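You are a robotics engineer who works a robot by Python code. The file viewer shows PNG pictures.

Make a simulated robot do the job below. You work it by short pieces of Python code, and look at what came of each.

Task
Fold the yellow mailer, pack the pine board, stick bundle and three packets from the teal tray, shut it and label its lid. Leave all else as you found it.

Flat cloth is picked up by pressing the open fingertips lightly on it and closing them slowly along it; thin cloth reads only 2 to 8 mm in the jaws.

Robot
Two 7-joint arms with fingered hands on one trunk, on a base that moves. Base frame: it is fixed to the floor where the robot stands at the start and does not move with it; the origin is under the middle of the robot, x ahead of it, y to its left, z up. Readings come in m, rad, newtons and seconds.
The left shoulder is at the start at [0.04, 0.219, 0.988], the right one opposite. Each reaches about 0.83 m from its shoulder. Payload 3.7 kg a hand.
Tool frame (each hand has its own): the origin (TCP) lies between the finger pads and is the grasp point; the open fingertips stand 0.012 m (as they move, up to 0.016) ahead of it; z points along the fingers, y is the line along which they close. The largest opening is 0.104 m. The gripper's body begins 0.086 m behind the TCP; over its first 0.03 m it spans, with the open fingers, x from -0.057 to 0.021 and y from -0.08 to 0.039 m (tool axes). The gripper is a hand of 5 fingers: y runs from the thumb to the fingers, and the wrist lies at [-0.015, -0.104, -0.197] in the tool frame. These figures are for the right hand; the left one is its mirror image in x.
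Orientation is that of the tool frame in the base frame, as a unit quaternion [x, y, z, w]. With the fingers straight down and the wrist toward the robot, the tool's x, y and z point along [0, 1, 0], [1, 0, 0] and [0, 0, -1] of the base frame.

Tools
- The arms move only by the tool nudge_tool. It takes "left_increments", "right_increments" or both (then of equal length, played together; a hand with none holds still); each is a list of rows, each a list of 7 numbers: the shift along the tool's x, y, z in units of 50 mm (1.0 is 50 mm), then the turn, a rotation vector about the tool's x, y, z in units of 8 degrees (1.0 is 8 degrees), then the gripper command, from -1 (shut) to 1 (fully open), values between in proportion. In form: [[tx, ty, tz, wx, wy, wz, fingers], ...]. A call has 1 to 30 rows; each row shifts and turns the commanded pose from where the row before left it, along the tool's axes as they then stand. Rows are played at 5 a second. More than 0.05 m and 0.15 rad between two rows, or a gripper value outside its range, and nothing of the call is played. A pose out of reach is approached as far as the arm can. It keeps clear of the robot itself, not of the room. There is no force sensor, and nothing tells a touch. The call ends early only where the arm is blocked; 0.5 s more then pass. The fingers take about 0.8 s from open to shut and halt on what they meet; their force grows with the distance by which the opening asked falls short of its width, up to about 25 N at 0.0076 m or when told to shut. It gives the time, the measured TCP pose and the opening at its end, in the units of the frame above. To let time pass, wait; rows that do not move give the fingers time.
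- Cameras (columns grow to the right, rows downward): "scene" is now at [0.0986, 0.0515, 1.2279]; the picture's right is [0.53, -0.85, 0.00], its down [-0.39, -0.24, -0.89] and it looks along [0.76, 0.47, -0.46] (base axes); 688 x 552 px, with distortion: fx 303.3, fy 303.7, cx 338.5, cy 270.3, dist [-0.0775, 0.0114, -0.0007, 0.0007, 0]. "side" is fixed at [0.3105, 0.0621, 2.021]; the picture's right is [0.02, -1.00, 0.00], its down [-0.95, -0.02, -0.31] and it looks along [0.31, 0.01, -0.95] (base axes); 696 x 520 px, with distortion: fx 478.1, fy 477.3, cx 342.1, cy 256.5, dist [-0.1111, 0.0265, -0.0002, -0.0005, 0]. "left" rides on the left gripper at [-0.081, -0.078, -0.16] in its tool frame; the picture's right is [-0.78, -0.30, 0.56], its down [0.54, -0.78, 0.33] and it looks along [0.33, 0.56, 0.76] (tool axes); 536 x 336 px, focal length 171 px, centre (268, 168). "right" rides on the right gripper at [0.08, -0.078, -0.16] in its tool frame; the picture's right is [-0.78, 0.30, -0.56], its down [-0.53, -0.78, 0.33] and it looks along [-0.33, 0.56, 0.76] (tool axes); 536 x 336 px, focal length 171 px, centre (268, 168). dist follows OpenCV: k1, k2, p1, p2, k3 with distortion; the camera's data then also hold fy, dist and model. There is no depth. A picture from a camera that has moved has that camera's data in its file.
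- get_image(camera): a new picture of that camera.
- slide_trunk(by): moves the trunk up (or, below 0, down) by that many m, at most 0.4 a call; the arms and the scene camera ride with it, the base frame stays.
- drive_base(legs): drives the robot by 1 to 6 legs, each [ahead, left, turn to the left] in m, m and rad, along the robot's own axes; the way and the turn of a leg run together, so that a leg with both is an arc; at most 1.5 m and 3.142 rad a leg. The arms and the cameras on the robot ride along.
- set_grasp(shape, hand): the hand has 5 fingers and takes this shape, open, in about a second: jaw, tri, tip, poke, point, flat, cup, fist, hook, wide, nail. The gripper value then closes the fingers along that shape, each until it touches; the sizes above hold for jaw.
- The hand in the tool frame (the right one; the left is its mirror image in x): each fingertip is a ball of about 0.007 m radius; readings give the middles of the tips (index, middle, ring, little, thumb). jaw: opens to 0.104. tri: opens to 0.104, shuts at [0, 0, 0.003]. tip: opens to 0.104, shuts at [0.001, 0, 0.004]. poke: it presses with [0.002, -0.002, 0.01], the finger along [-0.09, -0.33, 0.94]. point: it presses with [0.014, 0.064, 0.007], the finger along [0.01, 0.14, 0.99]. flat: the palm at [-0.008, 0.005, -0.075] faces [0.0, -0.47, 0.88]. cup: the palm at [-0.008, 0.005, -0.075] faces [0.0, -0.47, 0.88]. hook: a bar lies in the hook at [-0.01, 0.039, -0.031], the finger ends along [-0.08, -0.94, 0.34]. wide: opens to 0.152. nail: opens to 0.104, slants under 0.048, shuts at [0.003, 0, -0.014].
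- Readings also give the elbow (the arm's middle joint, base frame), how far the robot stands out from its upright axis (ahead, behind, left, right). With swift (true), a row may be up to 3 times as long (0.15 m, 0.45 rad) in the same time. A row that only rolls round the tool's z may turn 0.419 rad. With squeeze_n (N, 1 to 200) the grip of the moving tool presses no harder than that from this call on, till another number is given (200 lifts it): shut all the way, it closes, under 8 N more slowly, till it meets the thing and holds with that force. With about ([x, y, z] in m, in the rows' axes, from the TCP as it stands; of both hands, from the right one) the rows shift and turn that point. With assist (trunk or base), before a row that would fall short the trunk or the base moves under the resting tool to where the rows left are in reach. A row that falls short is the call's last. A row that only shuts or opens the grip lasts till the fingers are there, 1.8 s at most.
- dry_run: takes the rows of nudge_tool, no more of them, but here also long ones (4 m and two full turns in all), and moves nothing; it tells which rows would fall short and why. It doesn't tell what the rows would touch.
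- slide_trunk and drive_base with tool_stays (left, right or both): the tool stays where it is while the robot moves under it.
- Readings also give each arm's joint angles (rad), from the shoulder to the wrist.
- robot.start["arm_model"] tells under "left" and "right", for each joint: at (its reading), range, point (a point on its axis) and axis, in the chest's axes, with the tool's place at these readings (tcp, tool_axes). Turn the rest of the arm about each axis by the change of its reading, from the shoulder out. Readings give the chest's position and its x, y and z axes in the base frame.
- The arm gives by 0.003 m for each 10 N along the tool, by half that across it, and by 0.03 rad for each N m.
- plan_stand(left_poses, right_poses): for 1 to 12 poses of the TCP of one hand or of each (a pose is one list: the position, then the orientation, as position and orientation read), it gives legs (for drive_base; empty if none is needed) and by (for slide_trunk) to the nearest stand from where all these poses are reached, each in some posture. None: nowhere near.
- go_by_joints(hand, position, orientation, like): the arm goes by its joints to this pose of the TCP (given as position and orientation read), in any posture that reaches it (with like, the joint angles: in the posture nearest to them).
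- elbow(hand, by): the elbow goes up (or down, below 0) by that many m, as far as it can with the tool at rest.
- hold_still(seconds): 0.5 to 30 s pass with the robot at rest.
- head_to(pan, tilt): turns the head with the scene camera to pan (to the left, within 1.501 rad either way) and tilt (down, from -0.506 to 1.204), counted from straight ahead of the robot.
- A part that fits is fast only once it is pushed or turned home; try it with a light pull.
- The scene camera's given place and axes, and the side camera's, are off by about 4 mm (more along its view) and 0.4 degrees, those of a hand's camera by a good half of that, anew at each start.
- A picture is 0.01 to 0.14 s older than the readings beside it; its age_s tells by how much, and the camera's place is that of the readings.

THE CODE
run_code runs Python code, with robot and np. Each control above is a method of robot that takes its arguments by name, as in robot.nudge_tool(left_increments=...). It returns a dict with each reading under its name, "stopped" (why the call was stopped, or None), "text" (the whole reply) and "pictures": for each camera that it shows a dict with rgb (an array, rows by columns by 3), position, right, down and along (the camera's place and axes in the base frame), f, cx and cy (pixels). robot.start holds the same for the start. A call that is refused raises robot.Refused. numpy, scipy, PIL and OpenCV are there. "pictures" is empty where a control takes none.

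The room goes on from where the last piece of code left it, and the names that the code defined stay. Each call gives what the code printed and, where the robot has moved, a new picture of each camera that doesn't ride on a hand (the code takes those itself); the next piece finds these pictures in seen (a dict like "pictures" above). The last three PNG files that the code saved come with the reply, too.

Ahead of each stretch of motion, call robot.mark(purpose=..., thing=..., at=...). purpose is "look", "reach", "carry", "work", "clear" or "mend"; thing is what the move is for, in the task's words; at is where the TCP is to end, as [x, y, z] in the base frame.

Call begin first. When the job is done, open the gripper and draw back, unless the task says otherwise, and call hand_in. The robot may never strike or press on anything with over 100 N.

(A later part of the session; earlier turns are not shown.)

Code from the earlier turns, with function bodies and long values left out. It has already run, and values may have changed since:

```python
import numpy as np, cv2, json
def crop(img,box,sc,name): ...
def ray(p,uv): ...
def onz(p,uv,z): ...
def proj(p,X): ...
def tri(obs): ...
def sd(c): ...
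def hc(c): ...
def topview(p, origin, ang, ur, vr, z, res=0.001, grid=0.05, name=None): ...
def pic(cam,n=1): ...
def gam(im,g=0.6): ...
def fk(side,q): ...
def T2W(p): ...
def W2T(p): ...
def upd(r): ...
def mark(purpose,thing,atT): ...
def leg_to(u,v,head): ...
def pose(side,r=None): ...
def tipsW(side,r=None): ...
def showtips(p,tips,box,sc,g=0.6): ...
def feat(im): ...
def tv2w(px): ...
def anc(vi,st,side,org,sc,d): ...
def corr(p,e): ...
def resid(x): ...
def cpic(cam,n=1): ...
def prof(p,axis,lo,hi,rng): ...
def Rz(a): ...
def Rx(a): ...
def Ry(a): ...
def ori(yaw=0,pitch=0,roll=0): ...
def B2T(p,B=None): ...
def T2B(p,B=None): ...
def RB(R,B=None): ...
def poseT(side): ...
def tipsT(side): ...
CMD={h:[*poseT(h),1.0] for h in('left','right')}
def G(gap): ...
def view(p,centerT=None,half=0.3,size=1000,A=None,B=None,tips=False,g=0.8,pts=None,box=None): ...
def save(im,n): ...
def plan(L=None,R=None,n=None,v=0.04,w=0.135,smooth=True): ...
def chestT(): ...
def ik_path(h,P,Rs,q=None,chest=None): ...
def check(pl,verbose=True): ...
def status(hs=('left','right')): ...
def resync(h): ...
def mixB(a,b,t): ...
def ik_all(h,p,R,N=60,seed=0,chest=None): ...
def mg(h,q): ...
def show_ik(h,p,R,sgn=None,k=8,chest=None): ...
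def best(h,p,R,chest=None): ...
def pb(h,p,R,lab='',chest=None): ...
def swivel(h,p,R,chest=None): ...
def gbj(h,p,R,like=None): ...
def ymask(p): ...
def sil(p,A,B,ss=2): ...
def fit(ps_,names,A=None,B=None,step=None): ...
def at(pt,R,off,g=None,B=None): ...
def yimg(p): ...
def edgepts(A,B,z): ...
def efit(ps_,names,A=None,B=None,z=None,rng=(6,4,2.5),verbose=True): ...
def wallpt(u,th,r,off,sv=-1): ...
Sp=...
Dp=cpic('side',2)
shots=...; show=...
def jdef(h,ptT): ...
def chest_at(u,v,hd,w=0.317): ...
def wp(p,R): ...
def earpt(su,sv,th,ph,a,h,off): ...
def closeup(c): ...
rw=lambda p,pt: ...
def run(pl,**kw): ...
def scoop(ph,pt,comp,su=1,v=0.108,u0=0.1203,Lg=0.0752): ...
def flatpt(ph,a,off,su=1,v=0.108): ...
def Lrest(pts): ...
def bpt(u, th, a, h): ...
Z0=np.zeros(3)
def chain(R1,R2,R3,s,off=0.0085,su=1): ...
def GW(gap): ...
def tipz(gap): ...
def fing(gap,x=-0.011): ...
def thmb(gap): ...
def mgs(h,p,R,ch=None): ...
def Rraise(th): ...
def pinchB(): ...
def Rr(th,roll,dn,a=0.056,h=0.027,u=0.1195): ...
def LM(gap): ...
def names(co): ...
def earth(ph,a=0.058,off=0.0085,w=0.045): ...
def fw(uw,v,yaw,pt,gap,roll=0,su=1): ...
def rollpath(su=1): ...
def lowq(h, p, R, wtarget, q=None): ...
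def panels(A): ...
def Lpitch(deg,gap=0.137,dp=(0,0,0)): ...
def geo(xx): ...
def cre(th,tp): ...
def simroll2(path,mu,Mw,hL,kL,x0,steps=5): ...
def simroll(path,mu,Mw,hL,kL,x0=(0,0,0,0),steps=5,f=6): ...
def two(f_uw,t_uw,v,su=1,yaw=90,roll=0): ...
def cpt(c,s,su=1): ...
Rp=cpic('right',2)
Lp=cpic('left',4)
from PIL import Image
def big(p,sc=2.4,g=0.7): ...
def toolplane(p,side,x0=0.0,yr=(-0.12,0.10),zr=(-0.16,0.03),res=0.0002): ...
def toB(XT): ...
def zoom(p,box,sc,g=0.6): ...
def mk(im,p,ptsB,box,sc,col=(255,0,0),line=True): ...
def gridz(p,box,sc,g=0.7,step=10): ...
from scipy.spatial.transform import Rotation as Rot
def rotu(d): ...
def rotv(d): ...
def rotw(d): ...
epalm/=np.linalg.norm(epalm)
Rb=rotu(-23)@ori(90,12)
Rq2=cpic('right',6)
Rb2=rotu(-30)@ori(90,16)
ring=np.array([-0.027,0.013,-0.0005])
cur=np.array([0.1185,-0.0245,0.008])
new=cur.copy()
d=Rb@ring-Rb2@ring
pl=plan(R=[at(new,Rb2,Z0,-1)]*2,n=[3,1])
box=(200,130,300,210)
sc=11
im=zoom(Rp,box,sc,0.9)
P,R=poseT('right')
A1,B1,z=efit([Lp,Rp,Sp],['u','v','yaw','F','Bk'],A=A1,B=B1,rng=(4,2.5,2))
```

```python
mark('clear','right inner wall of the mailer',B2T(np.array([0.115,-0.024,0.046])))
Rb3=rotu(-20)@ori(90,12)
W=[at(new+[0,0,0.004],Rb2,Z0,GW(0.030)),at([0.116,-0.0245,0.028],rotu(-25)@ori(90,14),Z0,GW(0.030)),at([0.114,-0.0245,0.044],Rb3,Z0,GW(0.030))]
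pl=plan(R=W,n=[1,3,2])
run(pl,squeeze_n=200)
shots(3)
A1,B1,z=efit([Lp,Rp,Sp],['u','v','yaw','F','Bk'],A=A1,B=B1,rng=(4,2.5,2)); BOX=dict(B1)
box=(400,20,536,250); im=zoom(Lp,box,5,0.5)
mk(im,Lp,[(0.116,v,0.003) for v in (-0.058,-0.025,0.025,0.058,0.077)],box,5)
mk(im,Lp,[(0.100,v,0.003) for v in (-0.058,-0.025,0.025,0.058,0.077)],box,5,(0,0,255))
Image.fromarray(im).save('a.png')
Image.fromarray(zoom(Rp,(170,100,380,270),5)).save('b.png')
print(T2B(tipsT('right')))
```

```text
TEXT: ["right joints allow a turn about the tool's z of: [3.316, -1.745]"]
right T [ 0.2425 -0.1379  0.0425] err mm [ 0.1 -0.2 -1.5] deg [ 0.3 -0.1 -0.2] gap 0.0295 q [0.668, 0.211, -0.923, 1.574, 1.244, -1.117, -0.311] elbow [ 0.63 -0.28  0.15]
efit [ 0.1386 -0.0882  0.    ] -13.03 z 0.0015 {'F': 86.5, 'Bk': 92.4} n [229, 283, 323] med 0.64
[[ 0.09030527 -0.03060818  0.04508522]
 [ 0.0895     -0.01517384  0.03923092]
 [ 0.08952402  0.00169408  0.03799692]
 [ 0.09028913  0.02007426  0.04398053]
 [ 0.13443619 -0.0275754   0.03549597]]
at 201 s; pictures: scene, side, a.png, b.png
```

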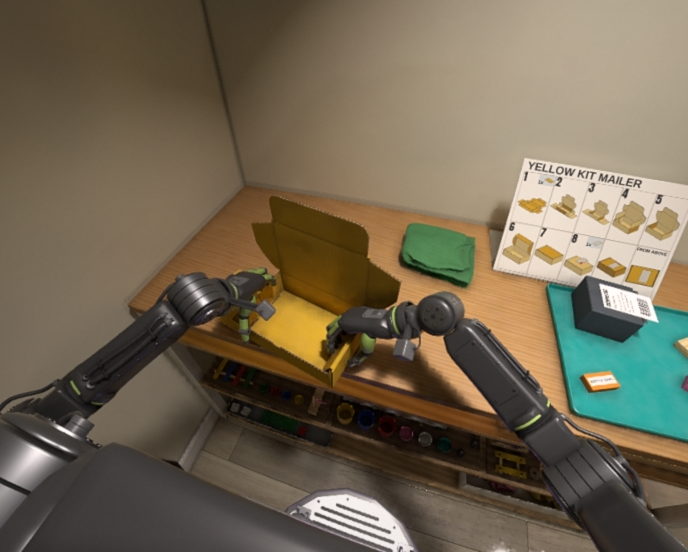

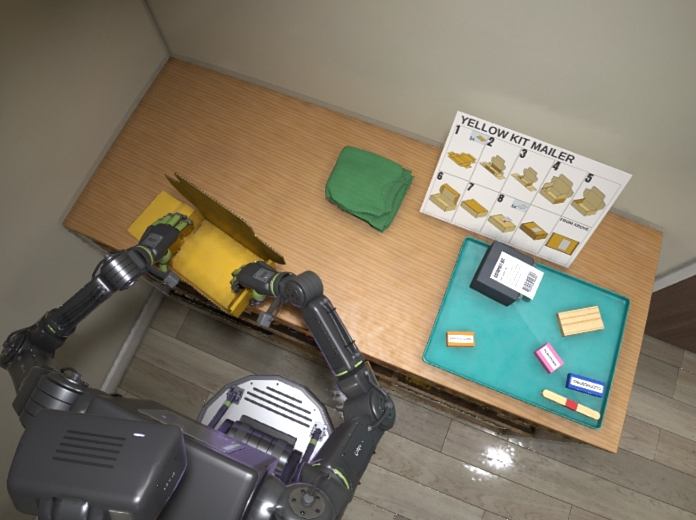

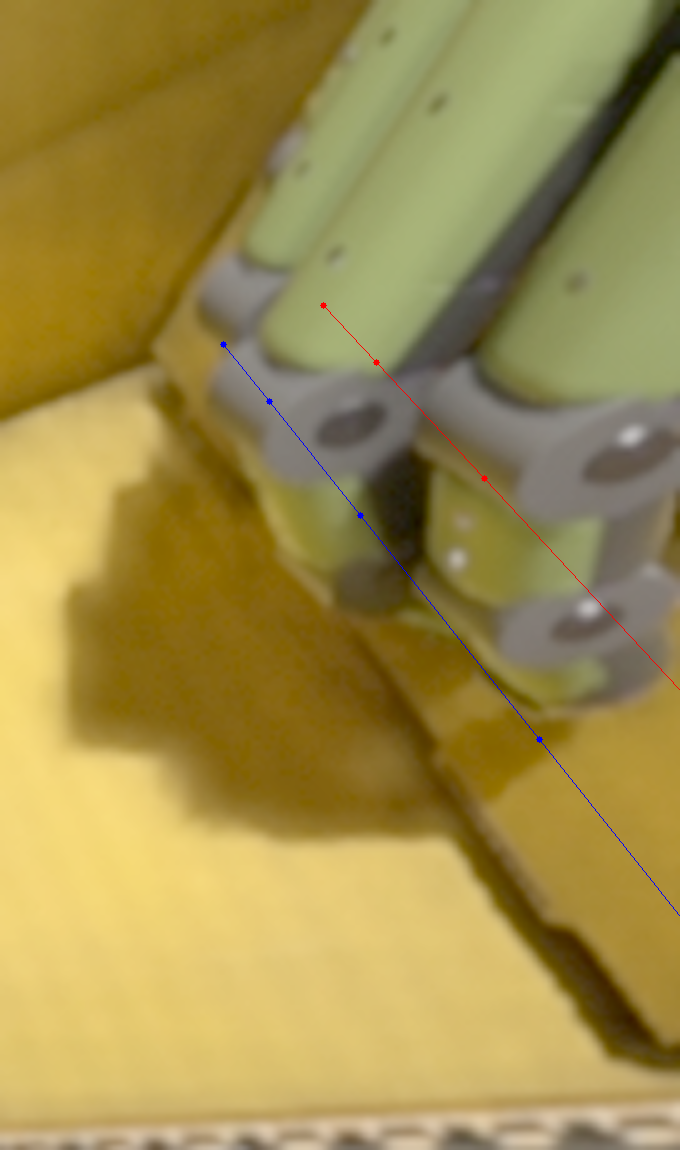

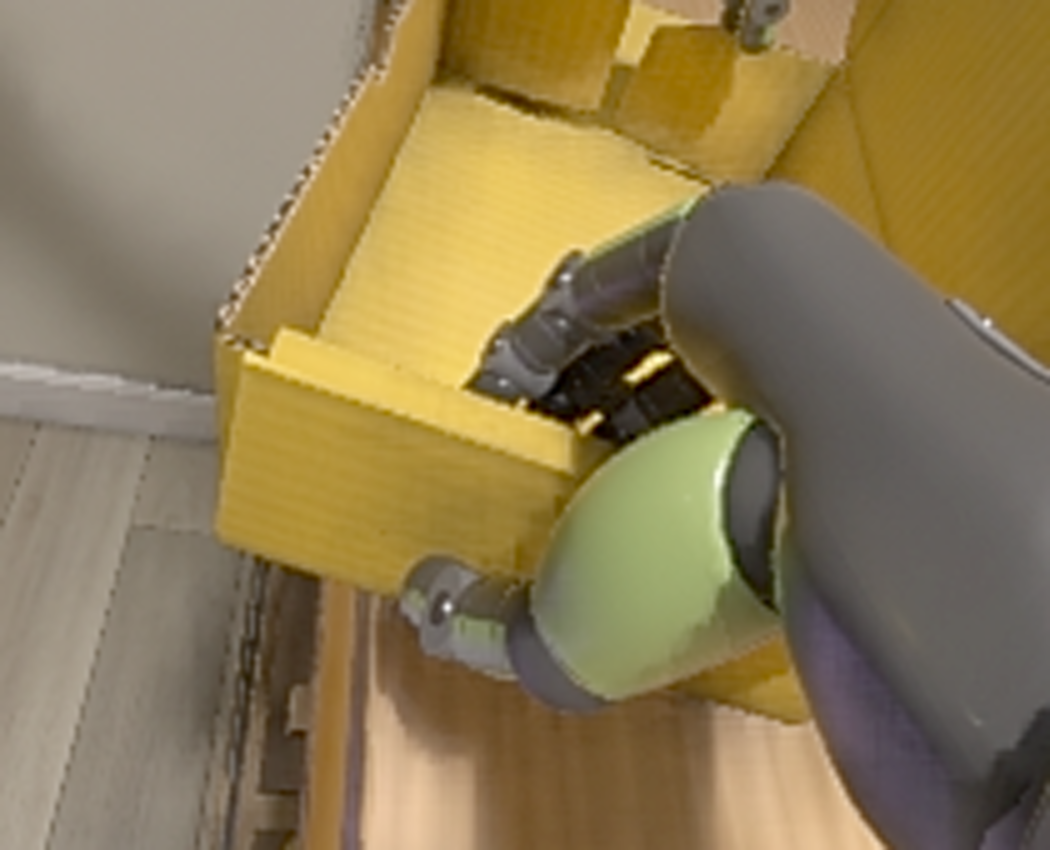

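```python
mark('work','right inner wall of the mailer',B2T(np.array([0.1195,-0.0245,0.031])))
c=CMD['left']; fp=c[0]+c[1]@LM(0.131); tp=c[0]+c[1]@thmb(0.131)
ax=(fp-tp)/np.linalg.norm(fp-tp)
Q=Rot.from_rotvec(ax*np.radians(-13)).as_matrix()
RLn=Q@c[1]; print('wrist shift',(RLn-c[1])@np.array([0.015,-0.104,-0.197]))
PL,RL=poseT('left'); fa=tipsT('left')[1]
tgL=(fa+Q@(c[0]-fa),RLn,c[2])
Rb=rotu(-24)@ori(90,13)
W=[at([0.1165,-0.0245,0.0325],Rb,Z0,GW(0.020)),at([0.1180,-0.0245,0.0335],Rb,Z0,-1),at([0.1180,-0.0245,0.0335],Rb,Z0,-1)]
pl=plan(L=[tgL]*3,R=W,n=[3,1,2]); check(pl)
run(pl,squeeze_n=200)
shots(3)
A1,B1,z=efit([Lp,Rp,Sp],['u','v','yaw','F','Bk'],A=A1,B=B1,rng=(4,2.5,2)); BOX=dict(B1)
def tabview(name='a.png',half=45,sc=11,g=0.55,p=None):
    p=p or Lp
    uv=np.array(proj(p,T2W(np.array([B2T(np.array([0.116,-0.045,0.003]))]))))[0]
    x0=int(min(max(uv[0]-half,0),536-2*half)); y0=int(min(max(uv[1]-half,0),336-2*half))
    box=(x0,y0,x0+2*half,y0+2*half); im=zoom(p,box,sc,g)
    mk(im,p,[(0.116,v,0.003) for v in (-0.075,-0.058,-0.025,0.025)],box,sc,line=False)
    Image.fromarray(im).save(name); return uv
print(tabview())
Image.fromarray(big(Lp)).save('b.png')
print(T2B(tipsT('right')))
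```

```text
wrist shift [-0.04297875 -0.00635306 -0.01034374]
left 6 rows; ik err 0.0001 q end [-0.13  0.88  0.    2.14  0.71 -1.07  0.62] elbow min u,w -0.107 0.174 max v -0.469 wrist min u,w -0.0 0.234
right 6 rows; ik err 0.0001 q end [ 0.65  0.21 -0.9   1.51  1.32 -1.12 -0.36] elbow min u,w 0.623 0.138 max v -0.279 wrist min u,w 0.399 0.18
dry: every row is in reach
TEXT: ["left joints allow a turn about the tool's z of: [3.665, -1.047]", "right joints allow a turn about the tool's z of: [1.92, -1.571]"]
left T [ 0.0455 -0.1012  0.0646] err mm [-2.4  1.1 10.7] deg [2.5 0.4 0.4] gap 0.1313 q [-0.15, 0.892, 0.019, 2.173, 0.674, -1.054, 0.651] elbow [-0.11 -0.5   0.18]
right T [ 0.2504 -0.1391  0.0327] err mm [ 2.4 -0.5 -0.8] deg [ 0.7 -0.8  1.2] gap 0.015 q [0.658, 0.211, -0.904, 1.515, 1.326, -1.134, -0.374] elbow [ 0.62 -0.28  0.14]
efit [ 0.1381 -0.0896  0.    ] -13.43 z 0.0015 {'F': 89.2, 'Bk': 92.1} n [216, 249, 364] med 0.58
[497.0716628  209.98314649]
[[ 0.10988543 -0.02709655  0.03509396]
 [ 0.10949672 -0.01133005  0.03026941]
 [ 0.10667962  0.00395201  0.0252036 ]
 [ 0.1038898   0.02265259  0.03044909]
 [ 0.12841819 -0.02377235  0.03067846]]
at 203 s; pictures: scene, side, a.png, b.png
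```

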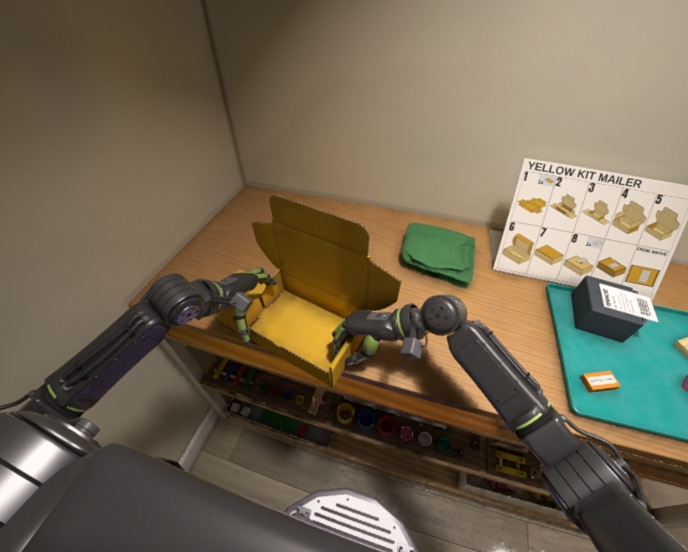

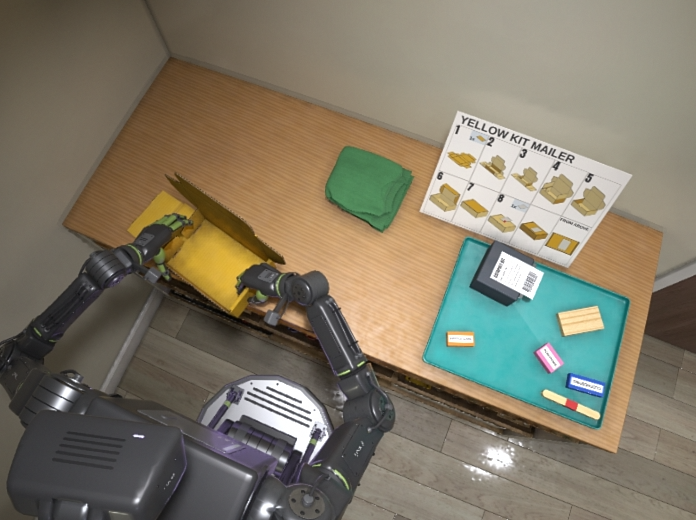

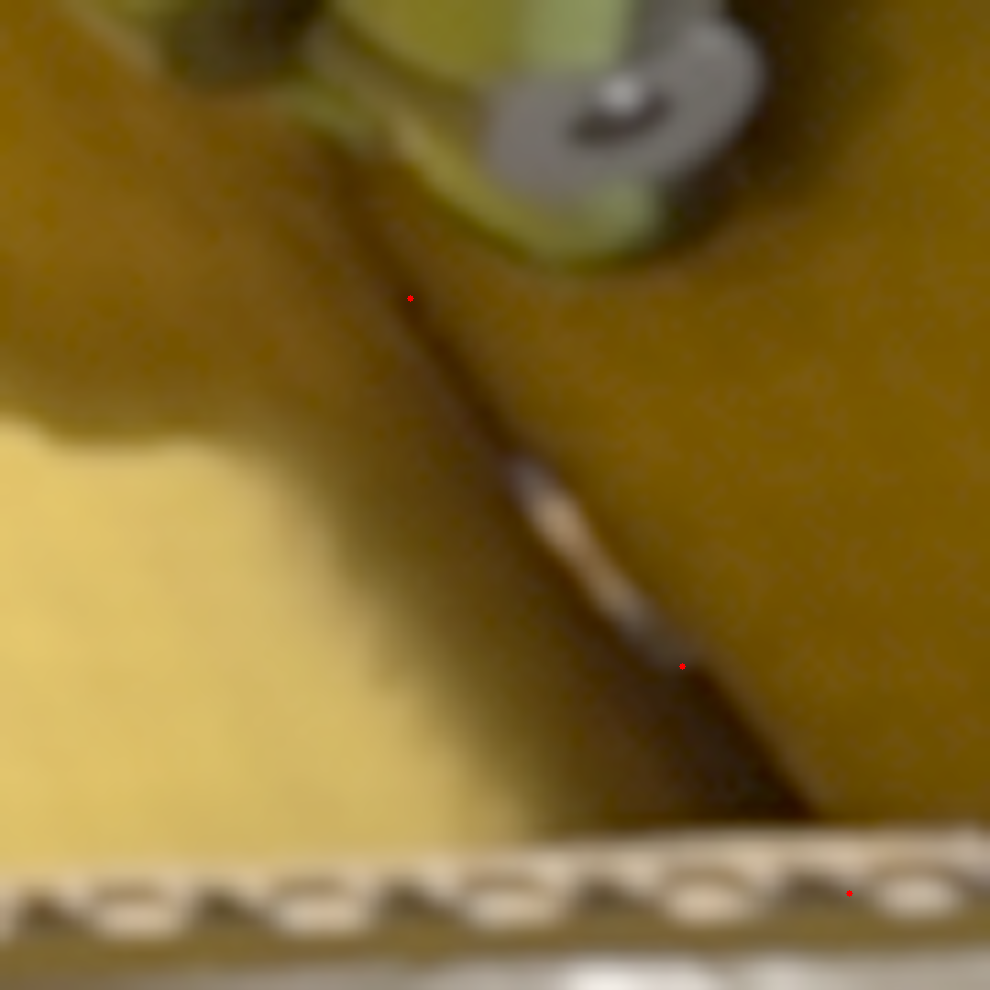

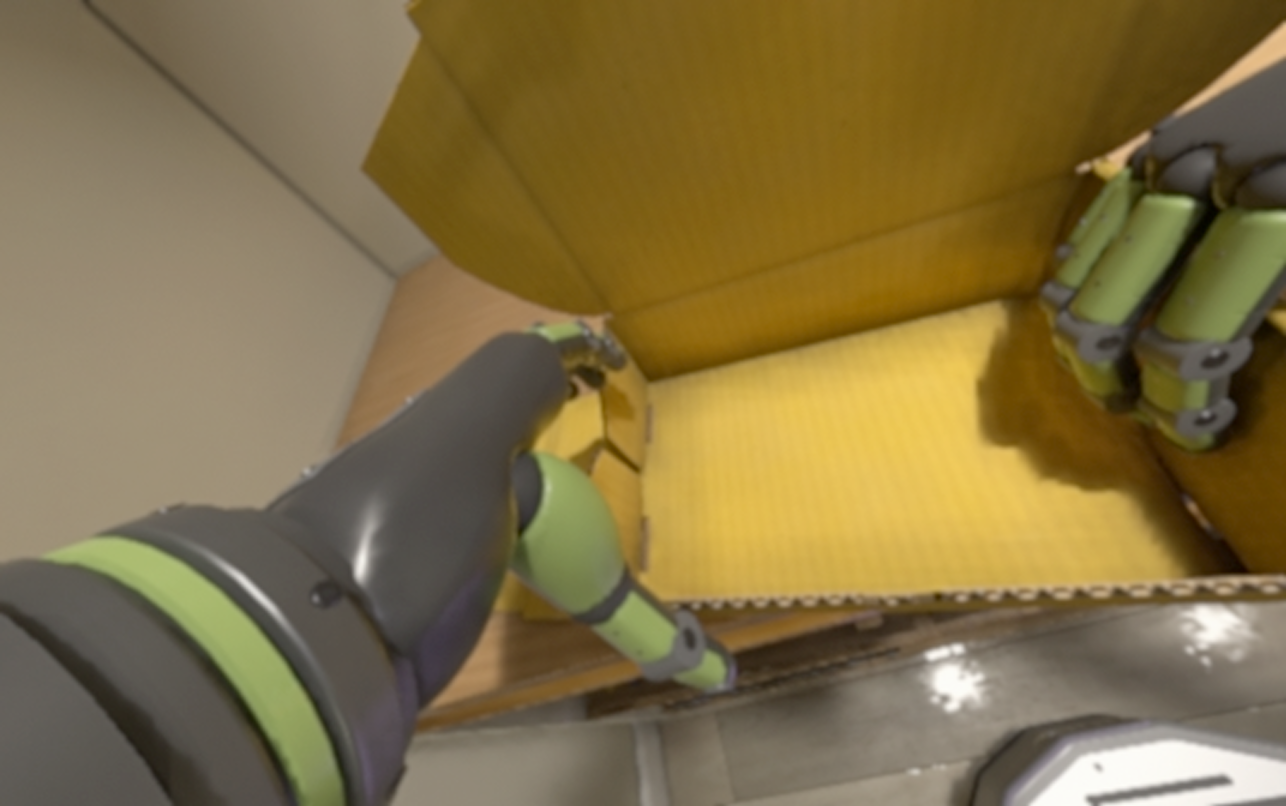

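```python
for h in ('left','right'):
    P,R=poseT(h); c=CMD[h]
    print(h,'T',np.round(Rot.from_matrix(R@c[1].T).as_rotvec(degrees=True),2),'tool',np.round(Rot.from_matrix(c[1].T@R).as_rotvec(degrees=True),2), 'dp',np.round((P-c[0])*1000,1))
status()
Lq=cpic('left',8)
uv=np.array(proj(Lq,T2W(np.array([B2T(np.array([0.116,-0.045,0.003]))]))))[0]
box=(470,180,530,245)
im=zoom(Lq,box,15,0.4)
im=np.clip((im.astype(float)-40)*2.0,0,255).astype(np.uint8)
Image.fromarray(im).save('a.png')
print(T2B(W2T(np.array(Lq['position']))))
```

```text
left T [2.46 0.38 0.42] tool [-2.51  0.2   0.16] dp [-2.4  1.1 10.7]
right T [ 0.75 -0.84  1.2 ] tool [ 1.08 -0.71 -1.02] dp [ 2.4 -0.5 -0.8]
left T [ 0.0455 -0.1012  0.0646] err mm [-2.4  1.1 10.7] deg [2.5 0.4 0.4] gap 0.1313 q [-0.15, 0.892, 0.019, 2.173, 0.674, -1.054, 0.651] elbow [-0.11 -0.5   0.18]
right T [ 0.2504 -0.1391  0.0327] err mm [ 2.4 -0.5 -0.8] deg [ 0.7 -0.8  1.2] gap 0.015 q [0.658, 0.211, -0.904, 1.515, 1.326, -1.134, -0.374] elbow [ 0.62 -0.28  0.14]
[-0.01454603 -0.11233125  0.2279048 ]
at 203 s; pictures: a.png
```

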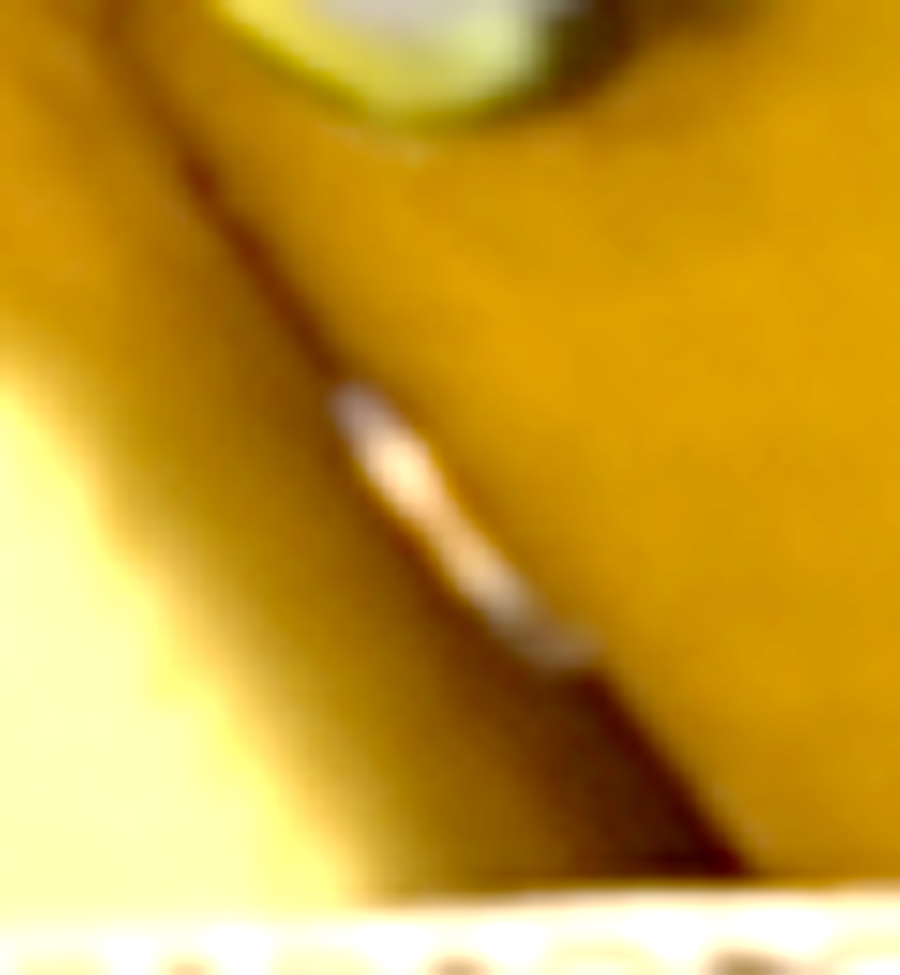

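```python
Rb2=rotu(-31)@ori(90,14)
pl=plan(R=[at([0.1195,-0.0240,0.007],Rb2,Z0,-1)]*2,n=[4,1])
run(pl,squeeze_n=19)
Lq2=cpic('left',8)
box=(470,180,530,245)
im=zoom(Lq2,box,15,0.4)
im=np.clip((im.astype(float)-40)*2.0,0,255).astype(np.uint8)
Image.fromarray(im).save('a.png')
shots(3)
box=(200,130,300,210); sc=11
im=zoom(Rp,box,sc,0.9); Image.fromarray(im).save('b.png')
Image.fromarray(big(Lp)).save('c.png')
A1,B1,z=efit([Lp,Rp,Sp],['u','v','yaw','F','Bk'],A=A1,B=B1,rng=(4,2.5,2)); BOX=dict(B1)
print(T2B(tipsT('right')))
P,R=poseT('right')
for x in (-0.03,-0.04,-0.05):
    print([np.round(T2B(P+R@(np.array([x,0.005,-0.075])+epalm*s)),4).tolist() for s in (0,0.01,0.02)])
```

```text
TEXT: ["right joints allow a turn about the tool's z of: [3.316, -1.396]", 'stopped in row 5 (right hand): the arm was blocked; the commanded pose is now the measured one']
STOPPED stopped in row 5 (right hand): the arm was blocked; the commanded pose is now the measured one
left T [ 0.0465 -0.0986  0.0656] err mm [-1.4  3.7 11.7] deg [3.2 0.6 0.2] gap 0.1311 q [-0.155, 0.89, 0.023, 2.176, 0.665, -1.044, 0.648] elbow [-0.11 -0.5   0.18]
right T [ 0.247  -0.1339  0.0331] err mm [-1.8  6.7 26.1] deg [ 7.  -1.4  3.5] gap 0.0142 q [0.661, 0.197, -0.887, 1.47, 1.379, -1.145, -0.447] elbow [ 0.62 -0.28  0.14]
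both resynced
efit [ 0.1386 -0.0861  0.    ] -12.78 z 0.0015 {'F': 85.9, 'Bk': 92.2} n [249, 183, 337] med 0.61
[[ 0.10497957 -0.02921052  0.03597403]
 [ 0.10343766 -0.01304687  0.03012604]
 [ 0.10392102  0.00244339  0.02475219]
 [ 0.09621723  0.02197359  0.03165676]
 [ 0.12437762 -0.02431091  0.03123486]]
[[0.1267, 0.0353, 0.0886], [0.1171, 0.0338, 0.0864], [0.1075, 0.0323, 0.0842]]
[[0.1263, 0.0444, 0.0846], [0.1166, 0.0429, 0.0823], [0.107, 0.0415, 0.0801]]
[[0.1258, 0.0535, 0.0805], [0.1162, 0.0521, 0.0783], [0.1065, 0.0506, 0.0761]]
at 205 s; pictures: scene, side, a.png, b.png, c.png
```

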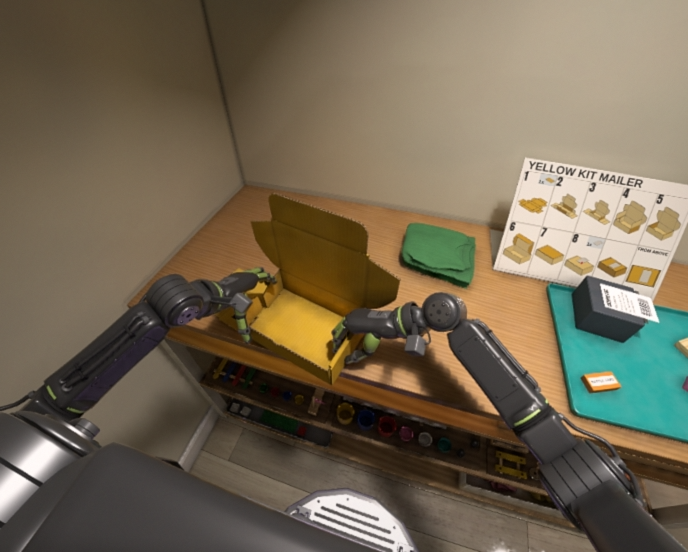

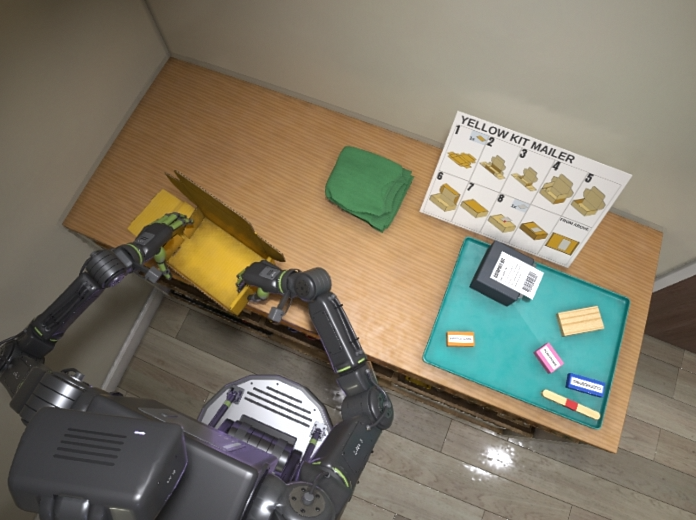

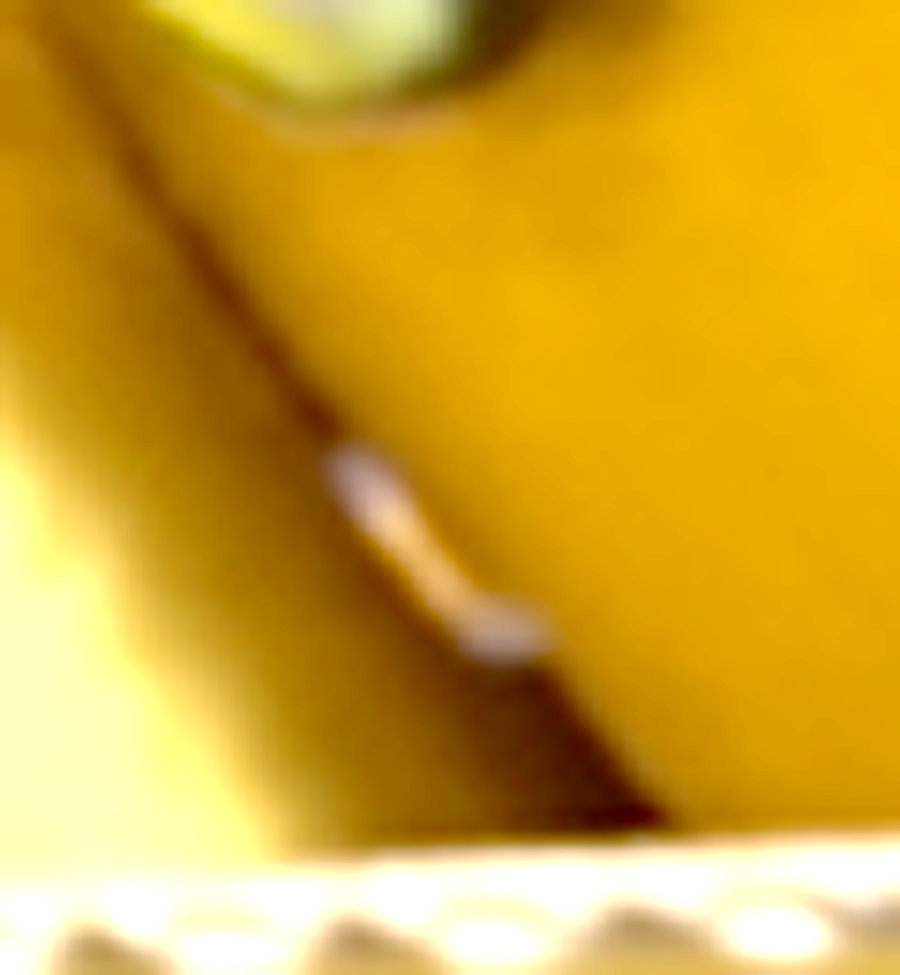

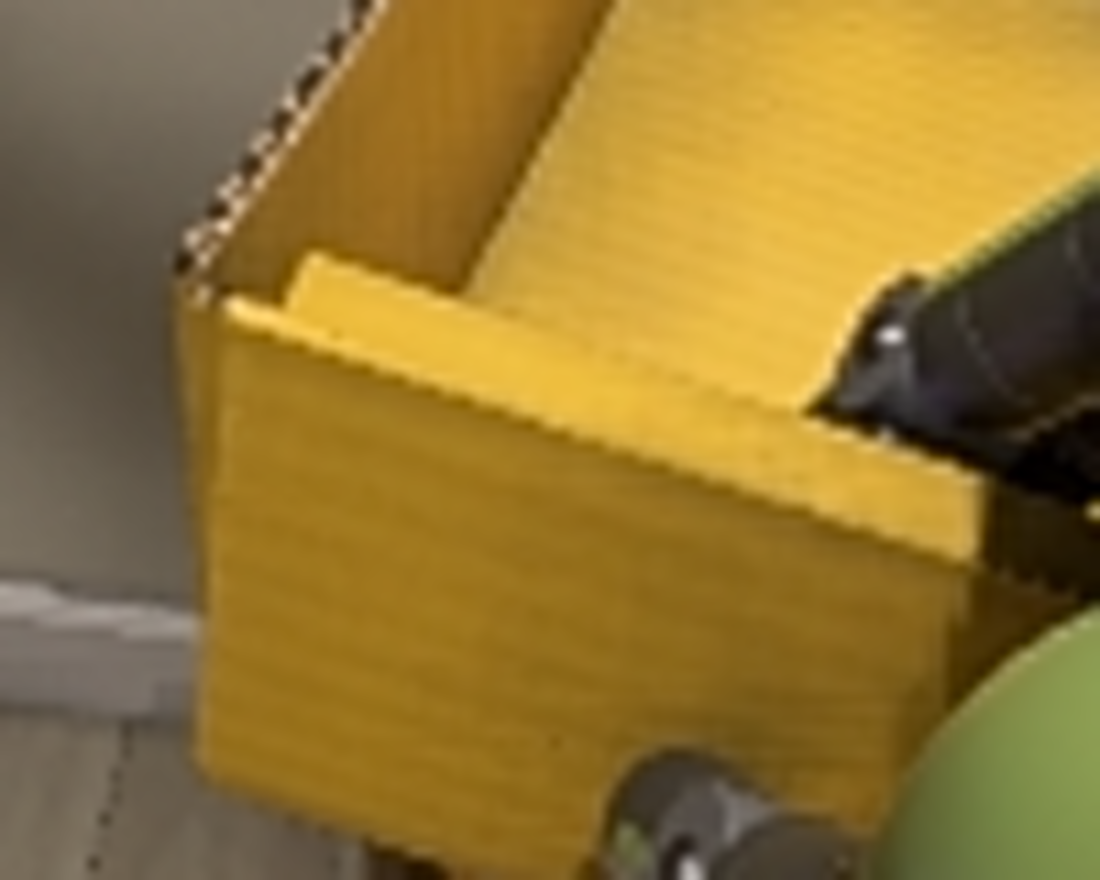

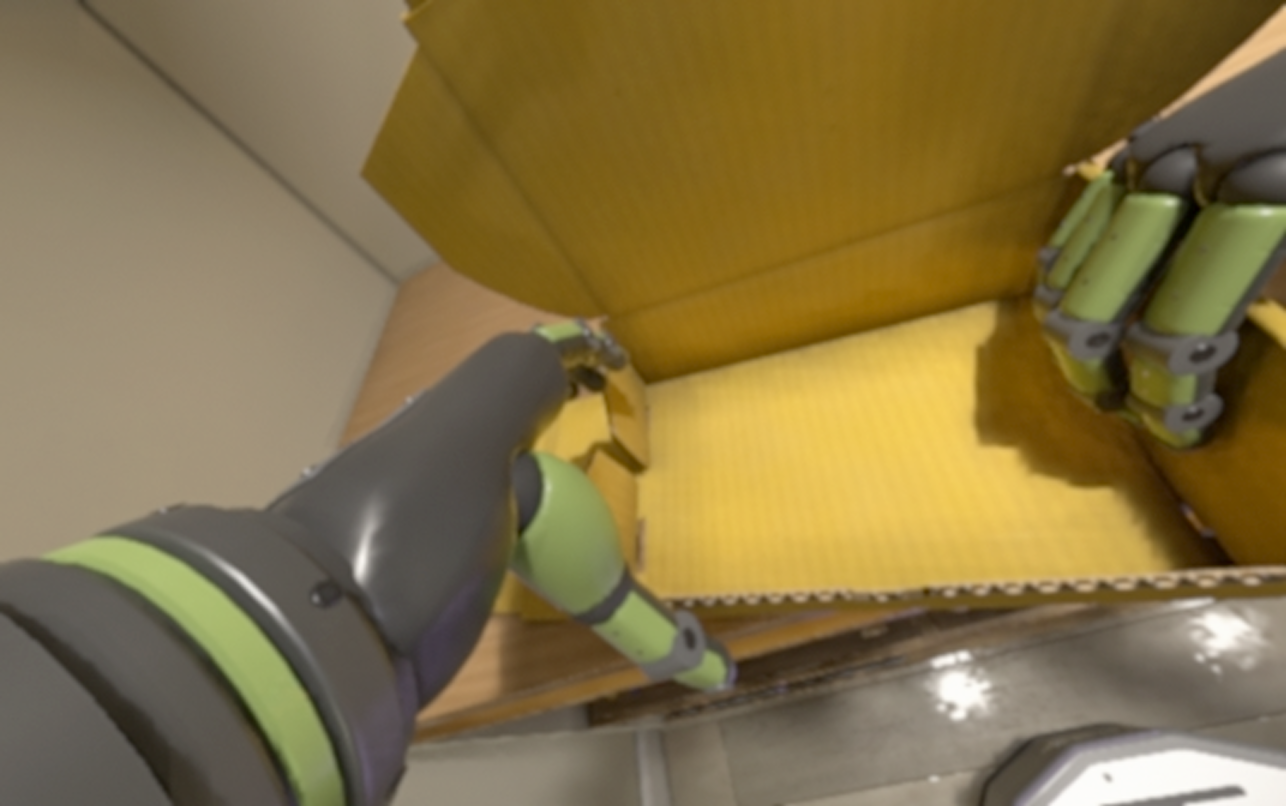

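```python
A2=dict(A1); A2['F']=88; A2['tl']=0.5
A2,B2,z=efit([Lp,Rp,Sp,Dp],['u','v','yaw','F','Bk','tl','R1'],A=A2,B=B1,rng=(4,2.5,2))
show(A2,B2,'LRS')
status()
print(T2B(tipsT('left')))
```

```text
efit [ 0.1373 -0.086   0.    ] -12.87 z 0.0015 {'F': 88.8, 'Bk': 91.6, 'tl': 0.4, 'R1': 91.2} n [209, 220, 368, 383] med 0.64
left T [ 0.0465 -0.0986  0.0656] err mm [0. 0. 0.] deg [0. 0. 0.] gap 0.1311 q [-0.155, 0.89, 0.023, 2.176, 0.665, -1.044, 0.648] elbow [-0.11 -0.5   0.18]
right T [ 0.247  -0.1339  0.0331] err mm [0. 0. 0.] deg [0. 0. 0.] gap 0.0142 q [0.661, 0.197, -0.887, 1.47, 1.379, -1.145, -0.447] elbow [ 0.62 -0.28  0.14]
[[-0.10426015  0.03601794  0.08218642]
 [-0.11991532  0.02911355  0.07645101]
 [-0.13742716  0.02629577  0.0773029 ]
 [-0.15357878  0.01608572  0.09450668]
 [-0.06611417 -0.10211889  0.06188595]]
at 205 s; pictures: a.png, b.png, c.png
```

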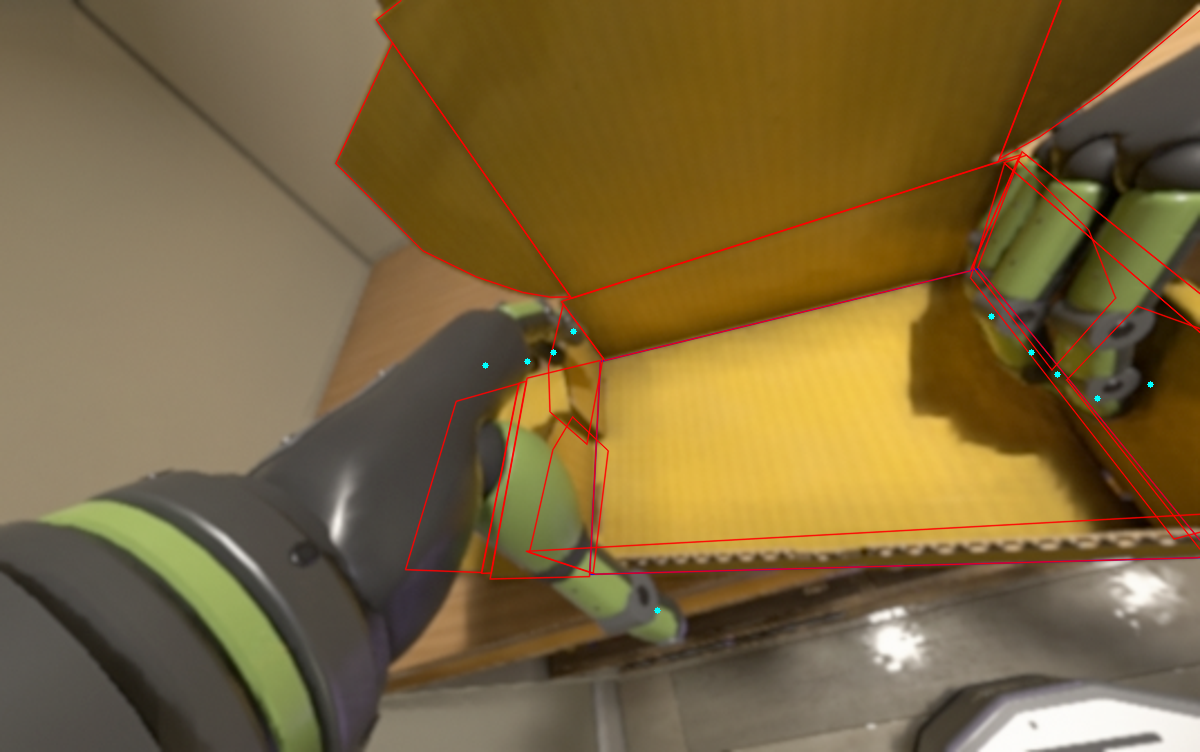

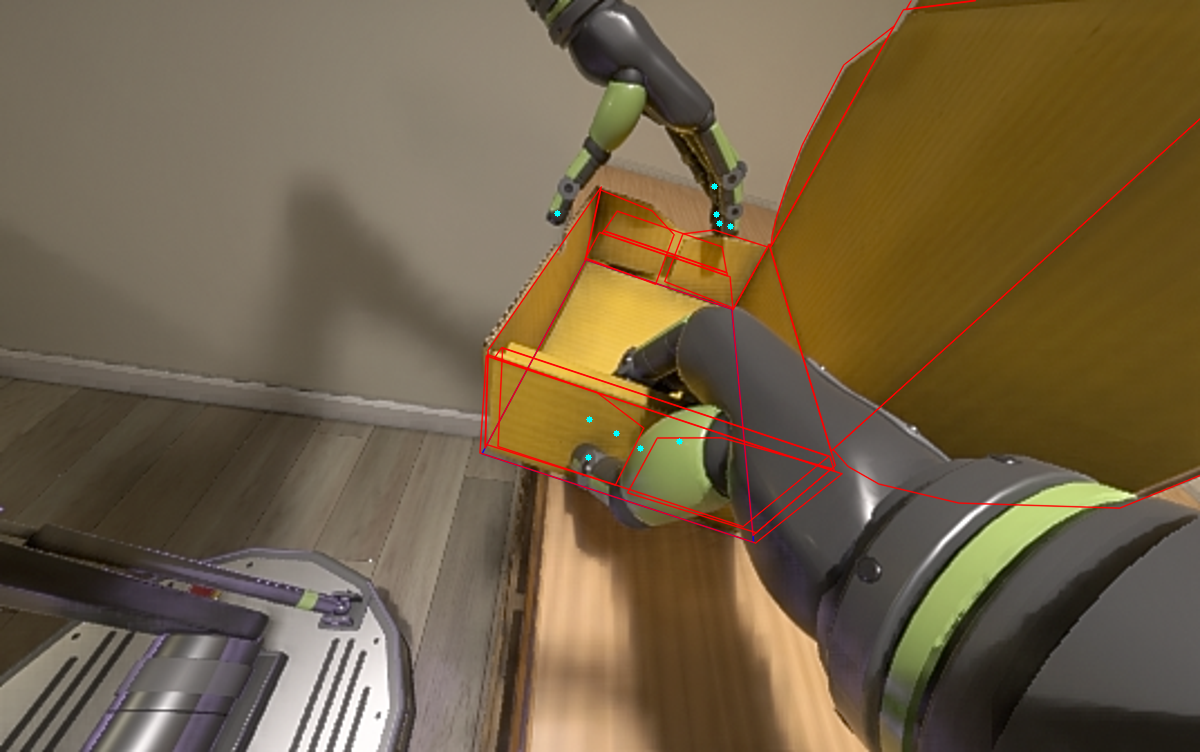

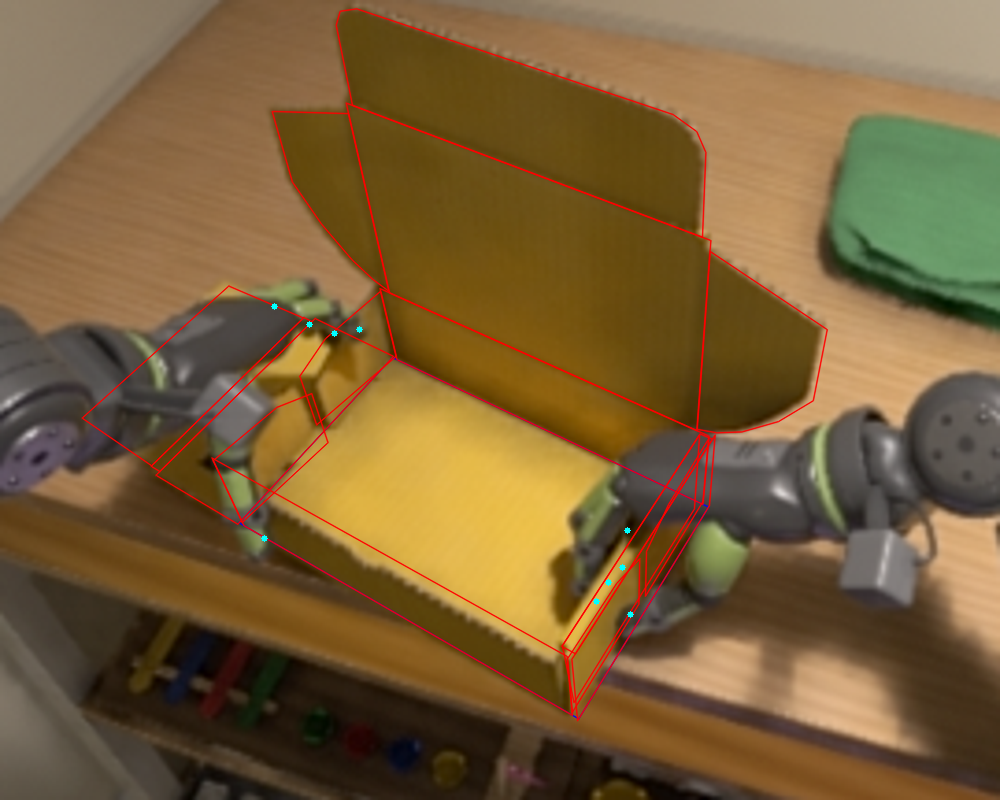

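```python
BOX=dict(B2); A1=dict(A2); A1.update(tl=0,R1=90,F=87,BL=85); B1=dict(B2)
mark('reach','top of the right wall of the mailer',B2T(np.array([0.1165,-0.062,0.09])))
P,R=poseT('left'); g=CMD['left'][2]
W=[(P+np.array([0,-0.004,0.028]),R,g), at([-0.02,-0.045,0.135],ori(8,0),Z0,g)]
pl=plan(L=W,n=[2,4]); check(pl)
run(pl)
upd(robot.set_grasp(shape='poke',hand='left')); CMD['left'][2]=1.0
status()
P,R=poseT('left'); print((tipsT('left')-P)@R)
```

```text
left 6 rows; ik err 0.0002 q end [ 0.34  0.93 -0.31  2.38  0.73 -1.58  0.72] elbow min u,w -0.13 0.182 max v -0.402 wrist min u,w 0.001 0.239
dry: every row is in reach
TEXT: ["left joints allow a turn about the tool's z of: [4.014, -0.524]"]
left T [ 0.1066 -0.1265  0.1299] err mm [-1.2 -1.1 -5.1] deg [-1.4 -0.3  0.1] gap 0.1311 q [0.344, 0.908, -0.321, 2.36, 0.726, -1.6, 0.707] elbow [-0.11 -0.4   0.2 ]
left T [ 0.1069 -0.1264  0.1298] err mm [-0.9 -1.  -5.2] deg [-1.2 -0.3  0.1] gap 0.0 q [0.344, 0.908, -0.323, 2.36, 0.724, -1.6, 0.707] elbow [-0.11 -0.4   0.2 ]
right T [ 0.2463 -0.1346  0.0323] err mm [-0.7 -0.6 -0.8] deg [-1.3  0.8 -0.9] gap 0.0135 q [0.651, 0.195, -0.878, 1.461, 1.391, -1.136, -0.442] elbow [ 0.62 -0.29  0.14]
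[[-0.0019  0.0041  0.0034]
 [ 0.0084 -0.0036 -0.0428]
 [ 0.0251 -0.0079 -0.0487]
 [ 0.0382 -0.0091 -0.0535]
 [-0.0097  0.0003 -0.0385]]
at 208 s; pictures: scene, side
```

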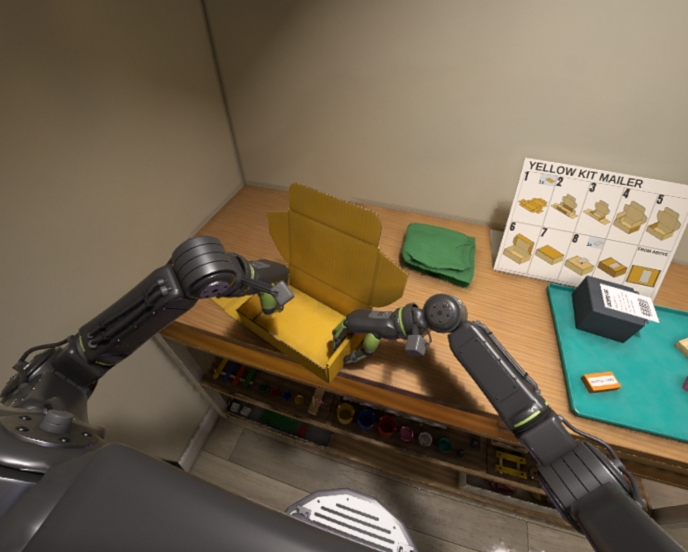

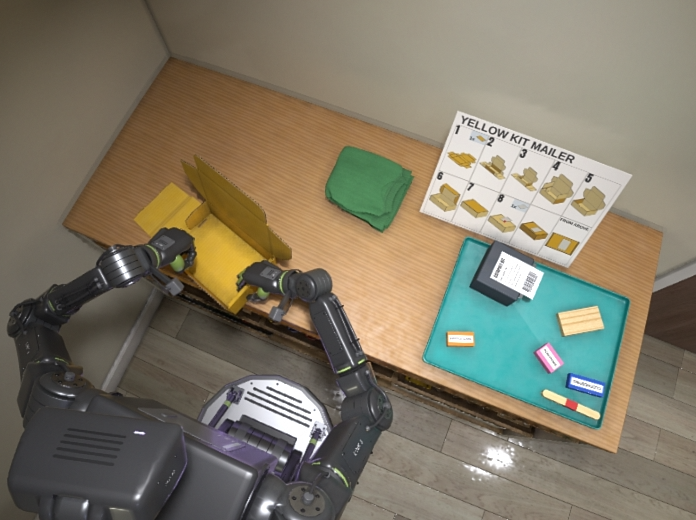

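```python
P,R=poseT('left'); CMD['left'][0]=P+np.array([0,0,0.0015]); CMD['left'][1]=R.copy()
shots(3)
A2=dict(A1); A2.update(F=85,Bk=85); B2=dict(p=np.array([0.142,-0.078,0]),yaw=-17.0)
A2,B2,z=efit([Lp,Rp,Sp,Dp],['u','v','yaw','F','Bk'],A=A2,B=B2,rng=(10,6,4,2.5))
show(A2,B2,'LRS')
```

```text
efit [ 0.1361 -0.0768  0.    ] -17.3 z 0.0015 {'F': 89.0, 'Bk': 83.8} n [253, 262, 332, 313] med 0.67
at 208 s; pictures: a.png, b.png, c.png
```

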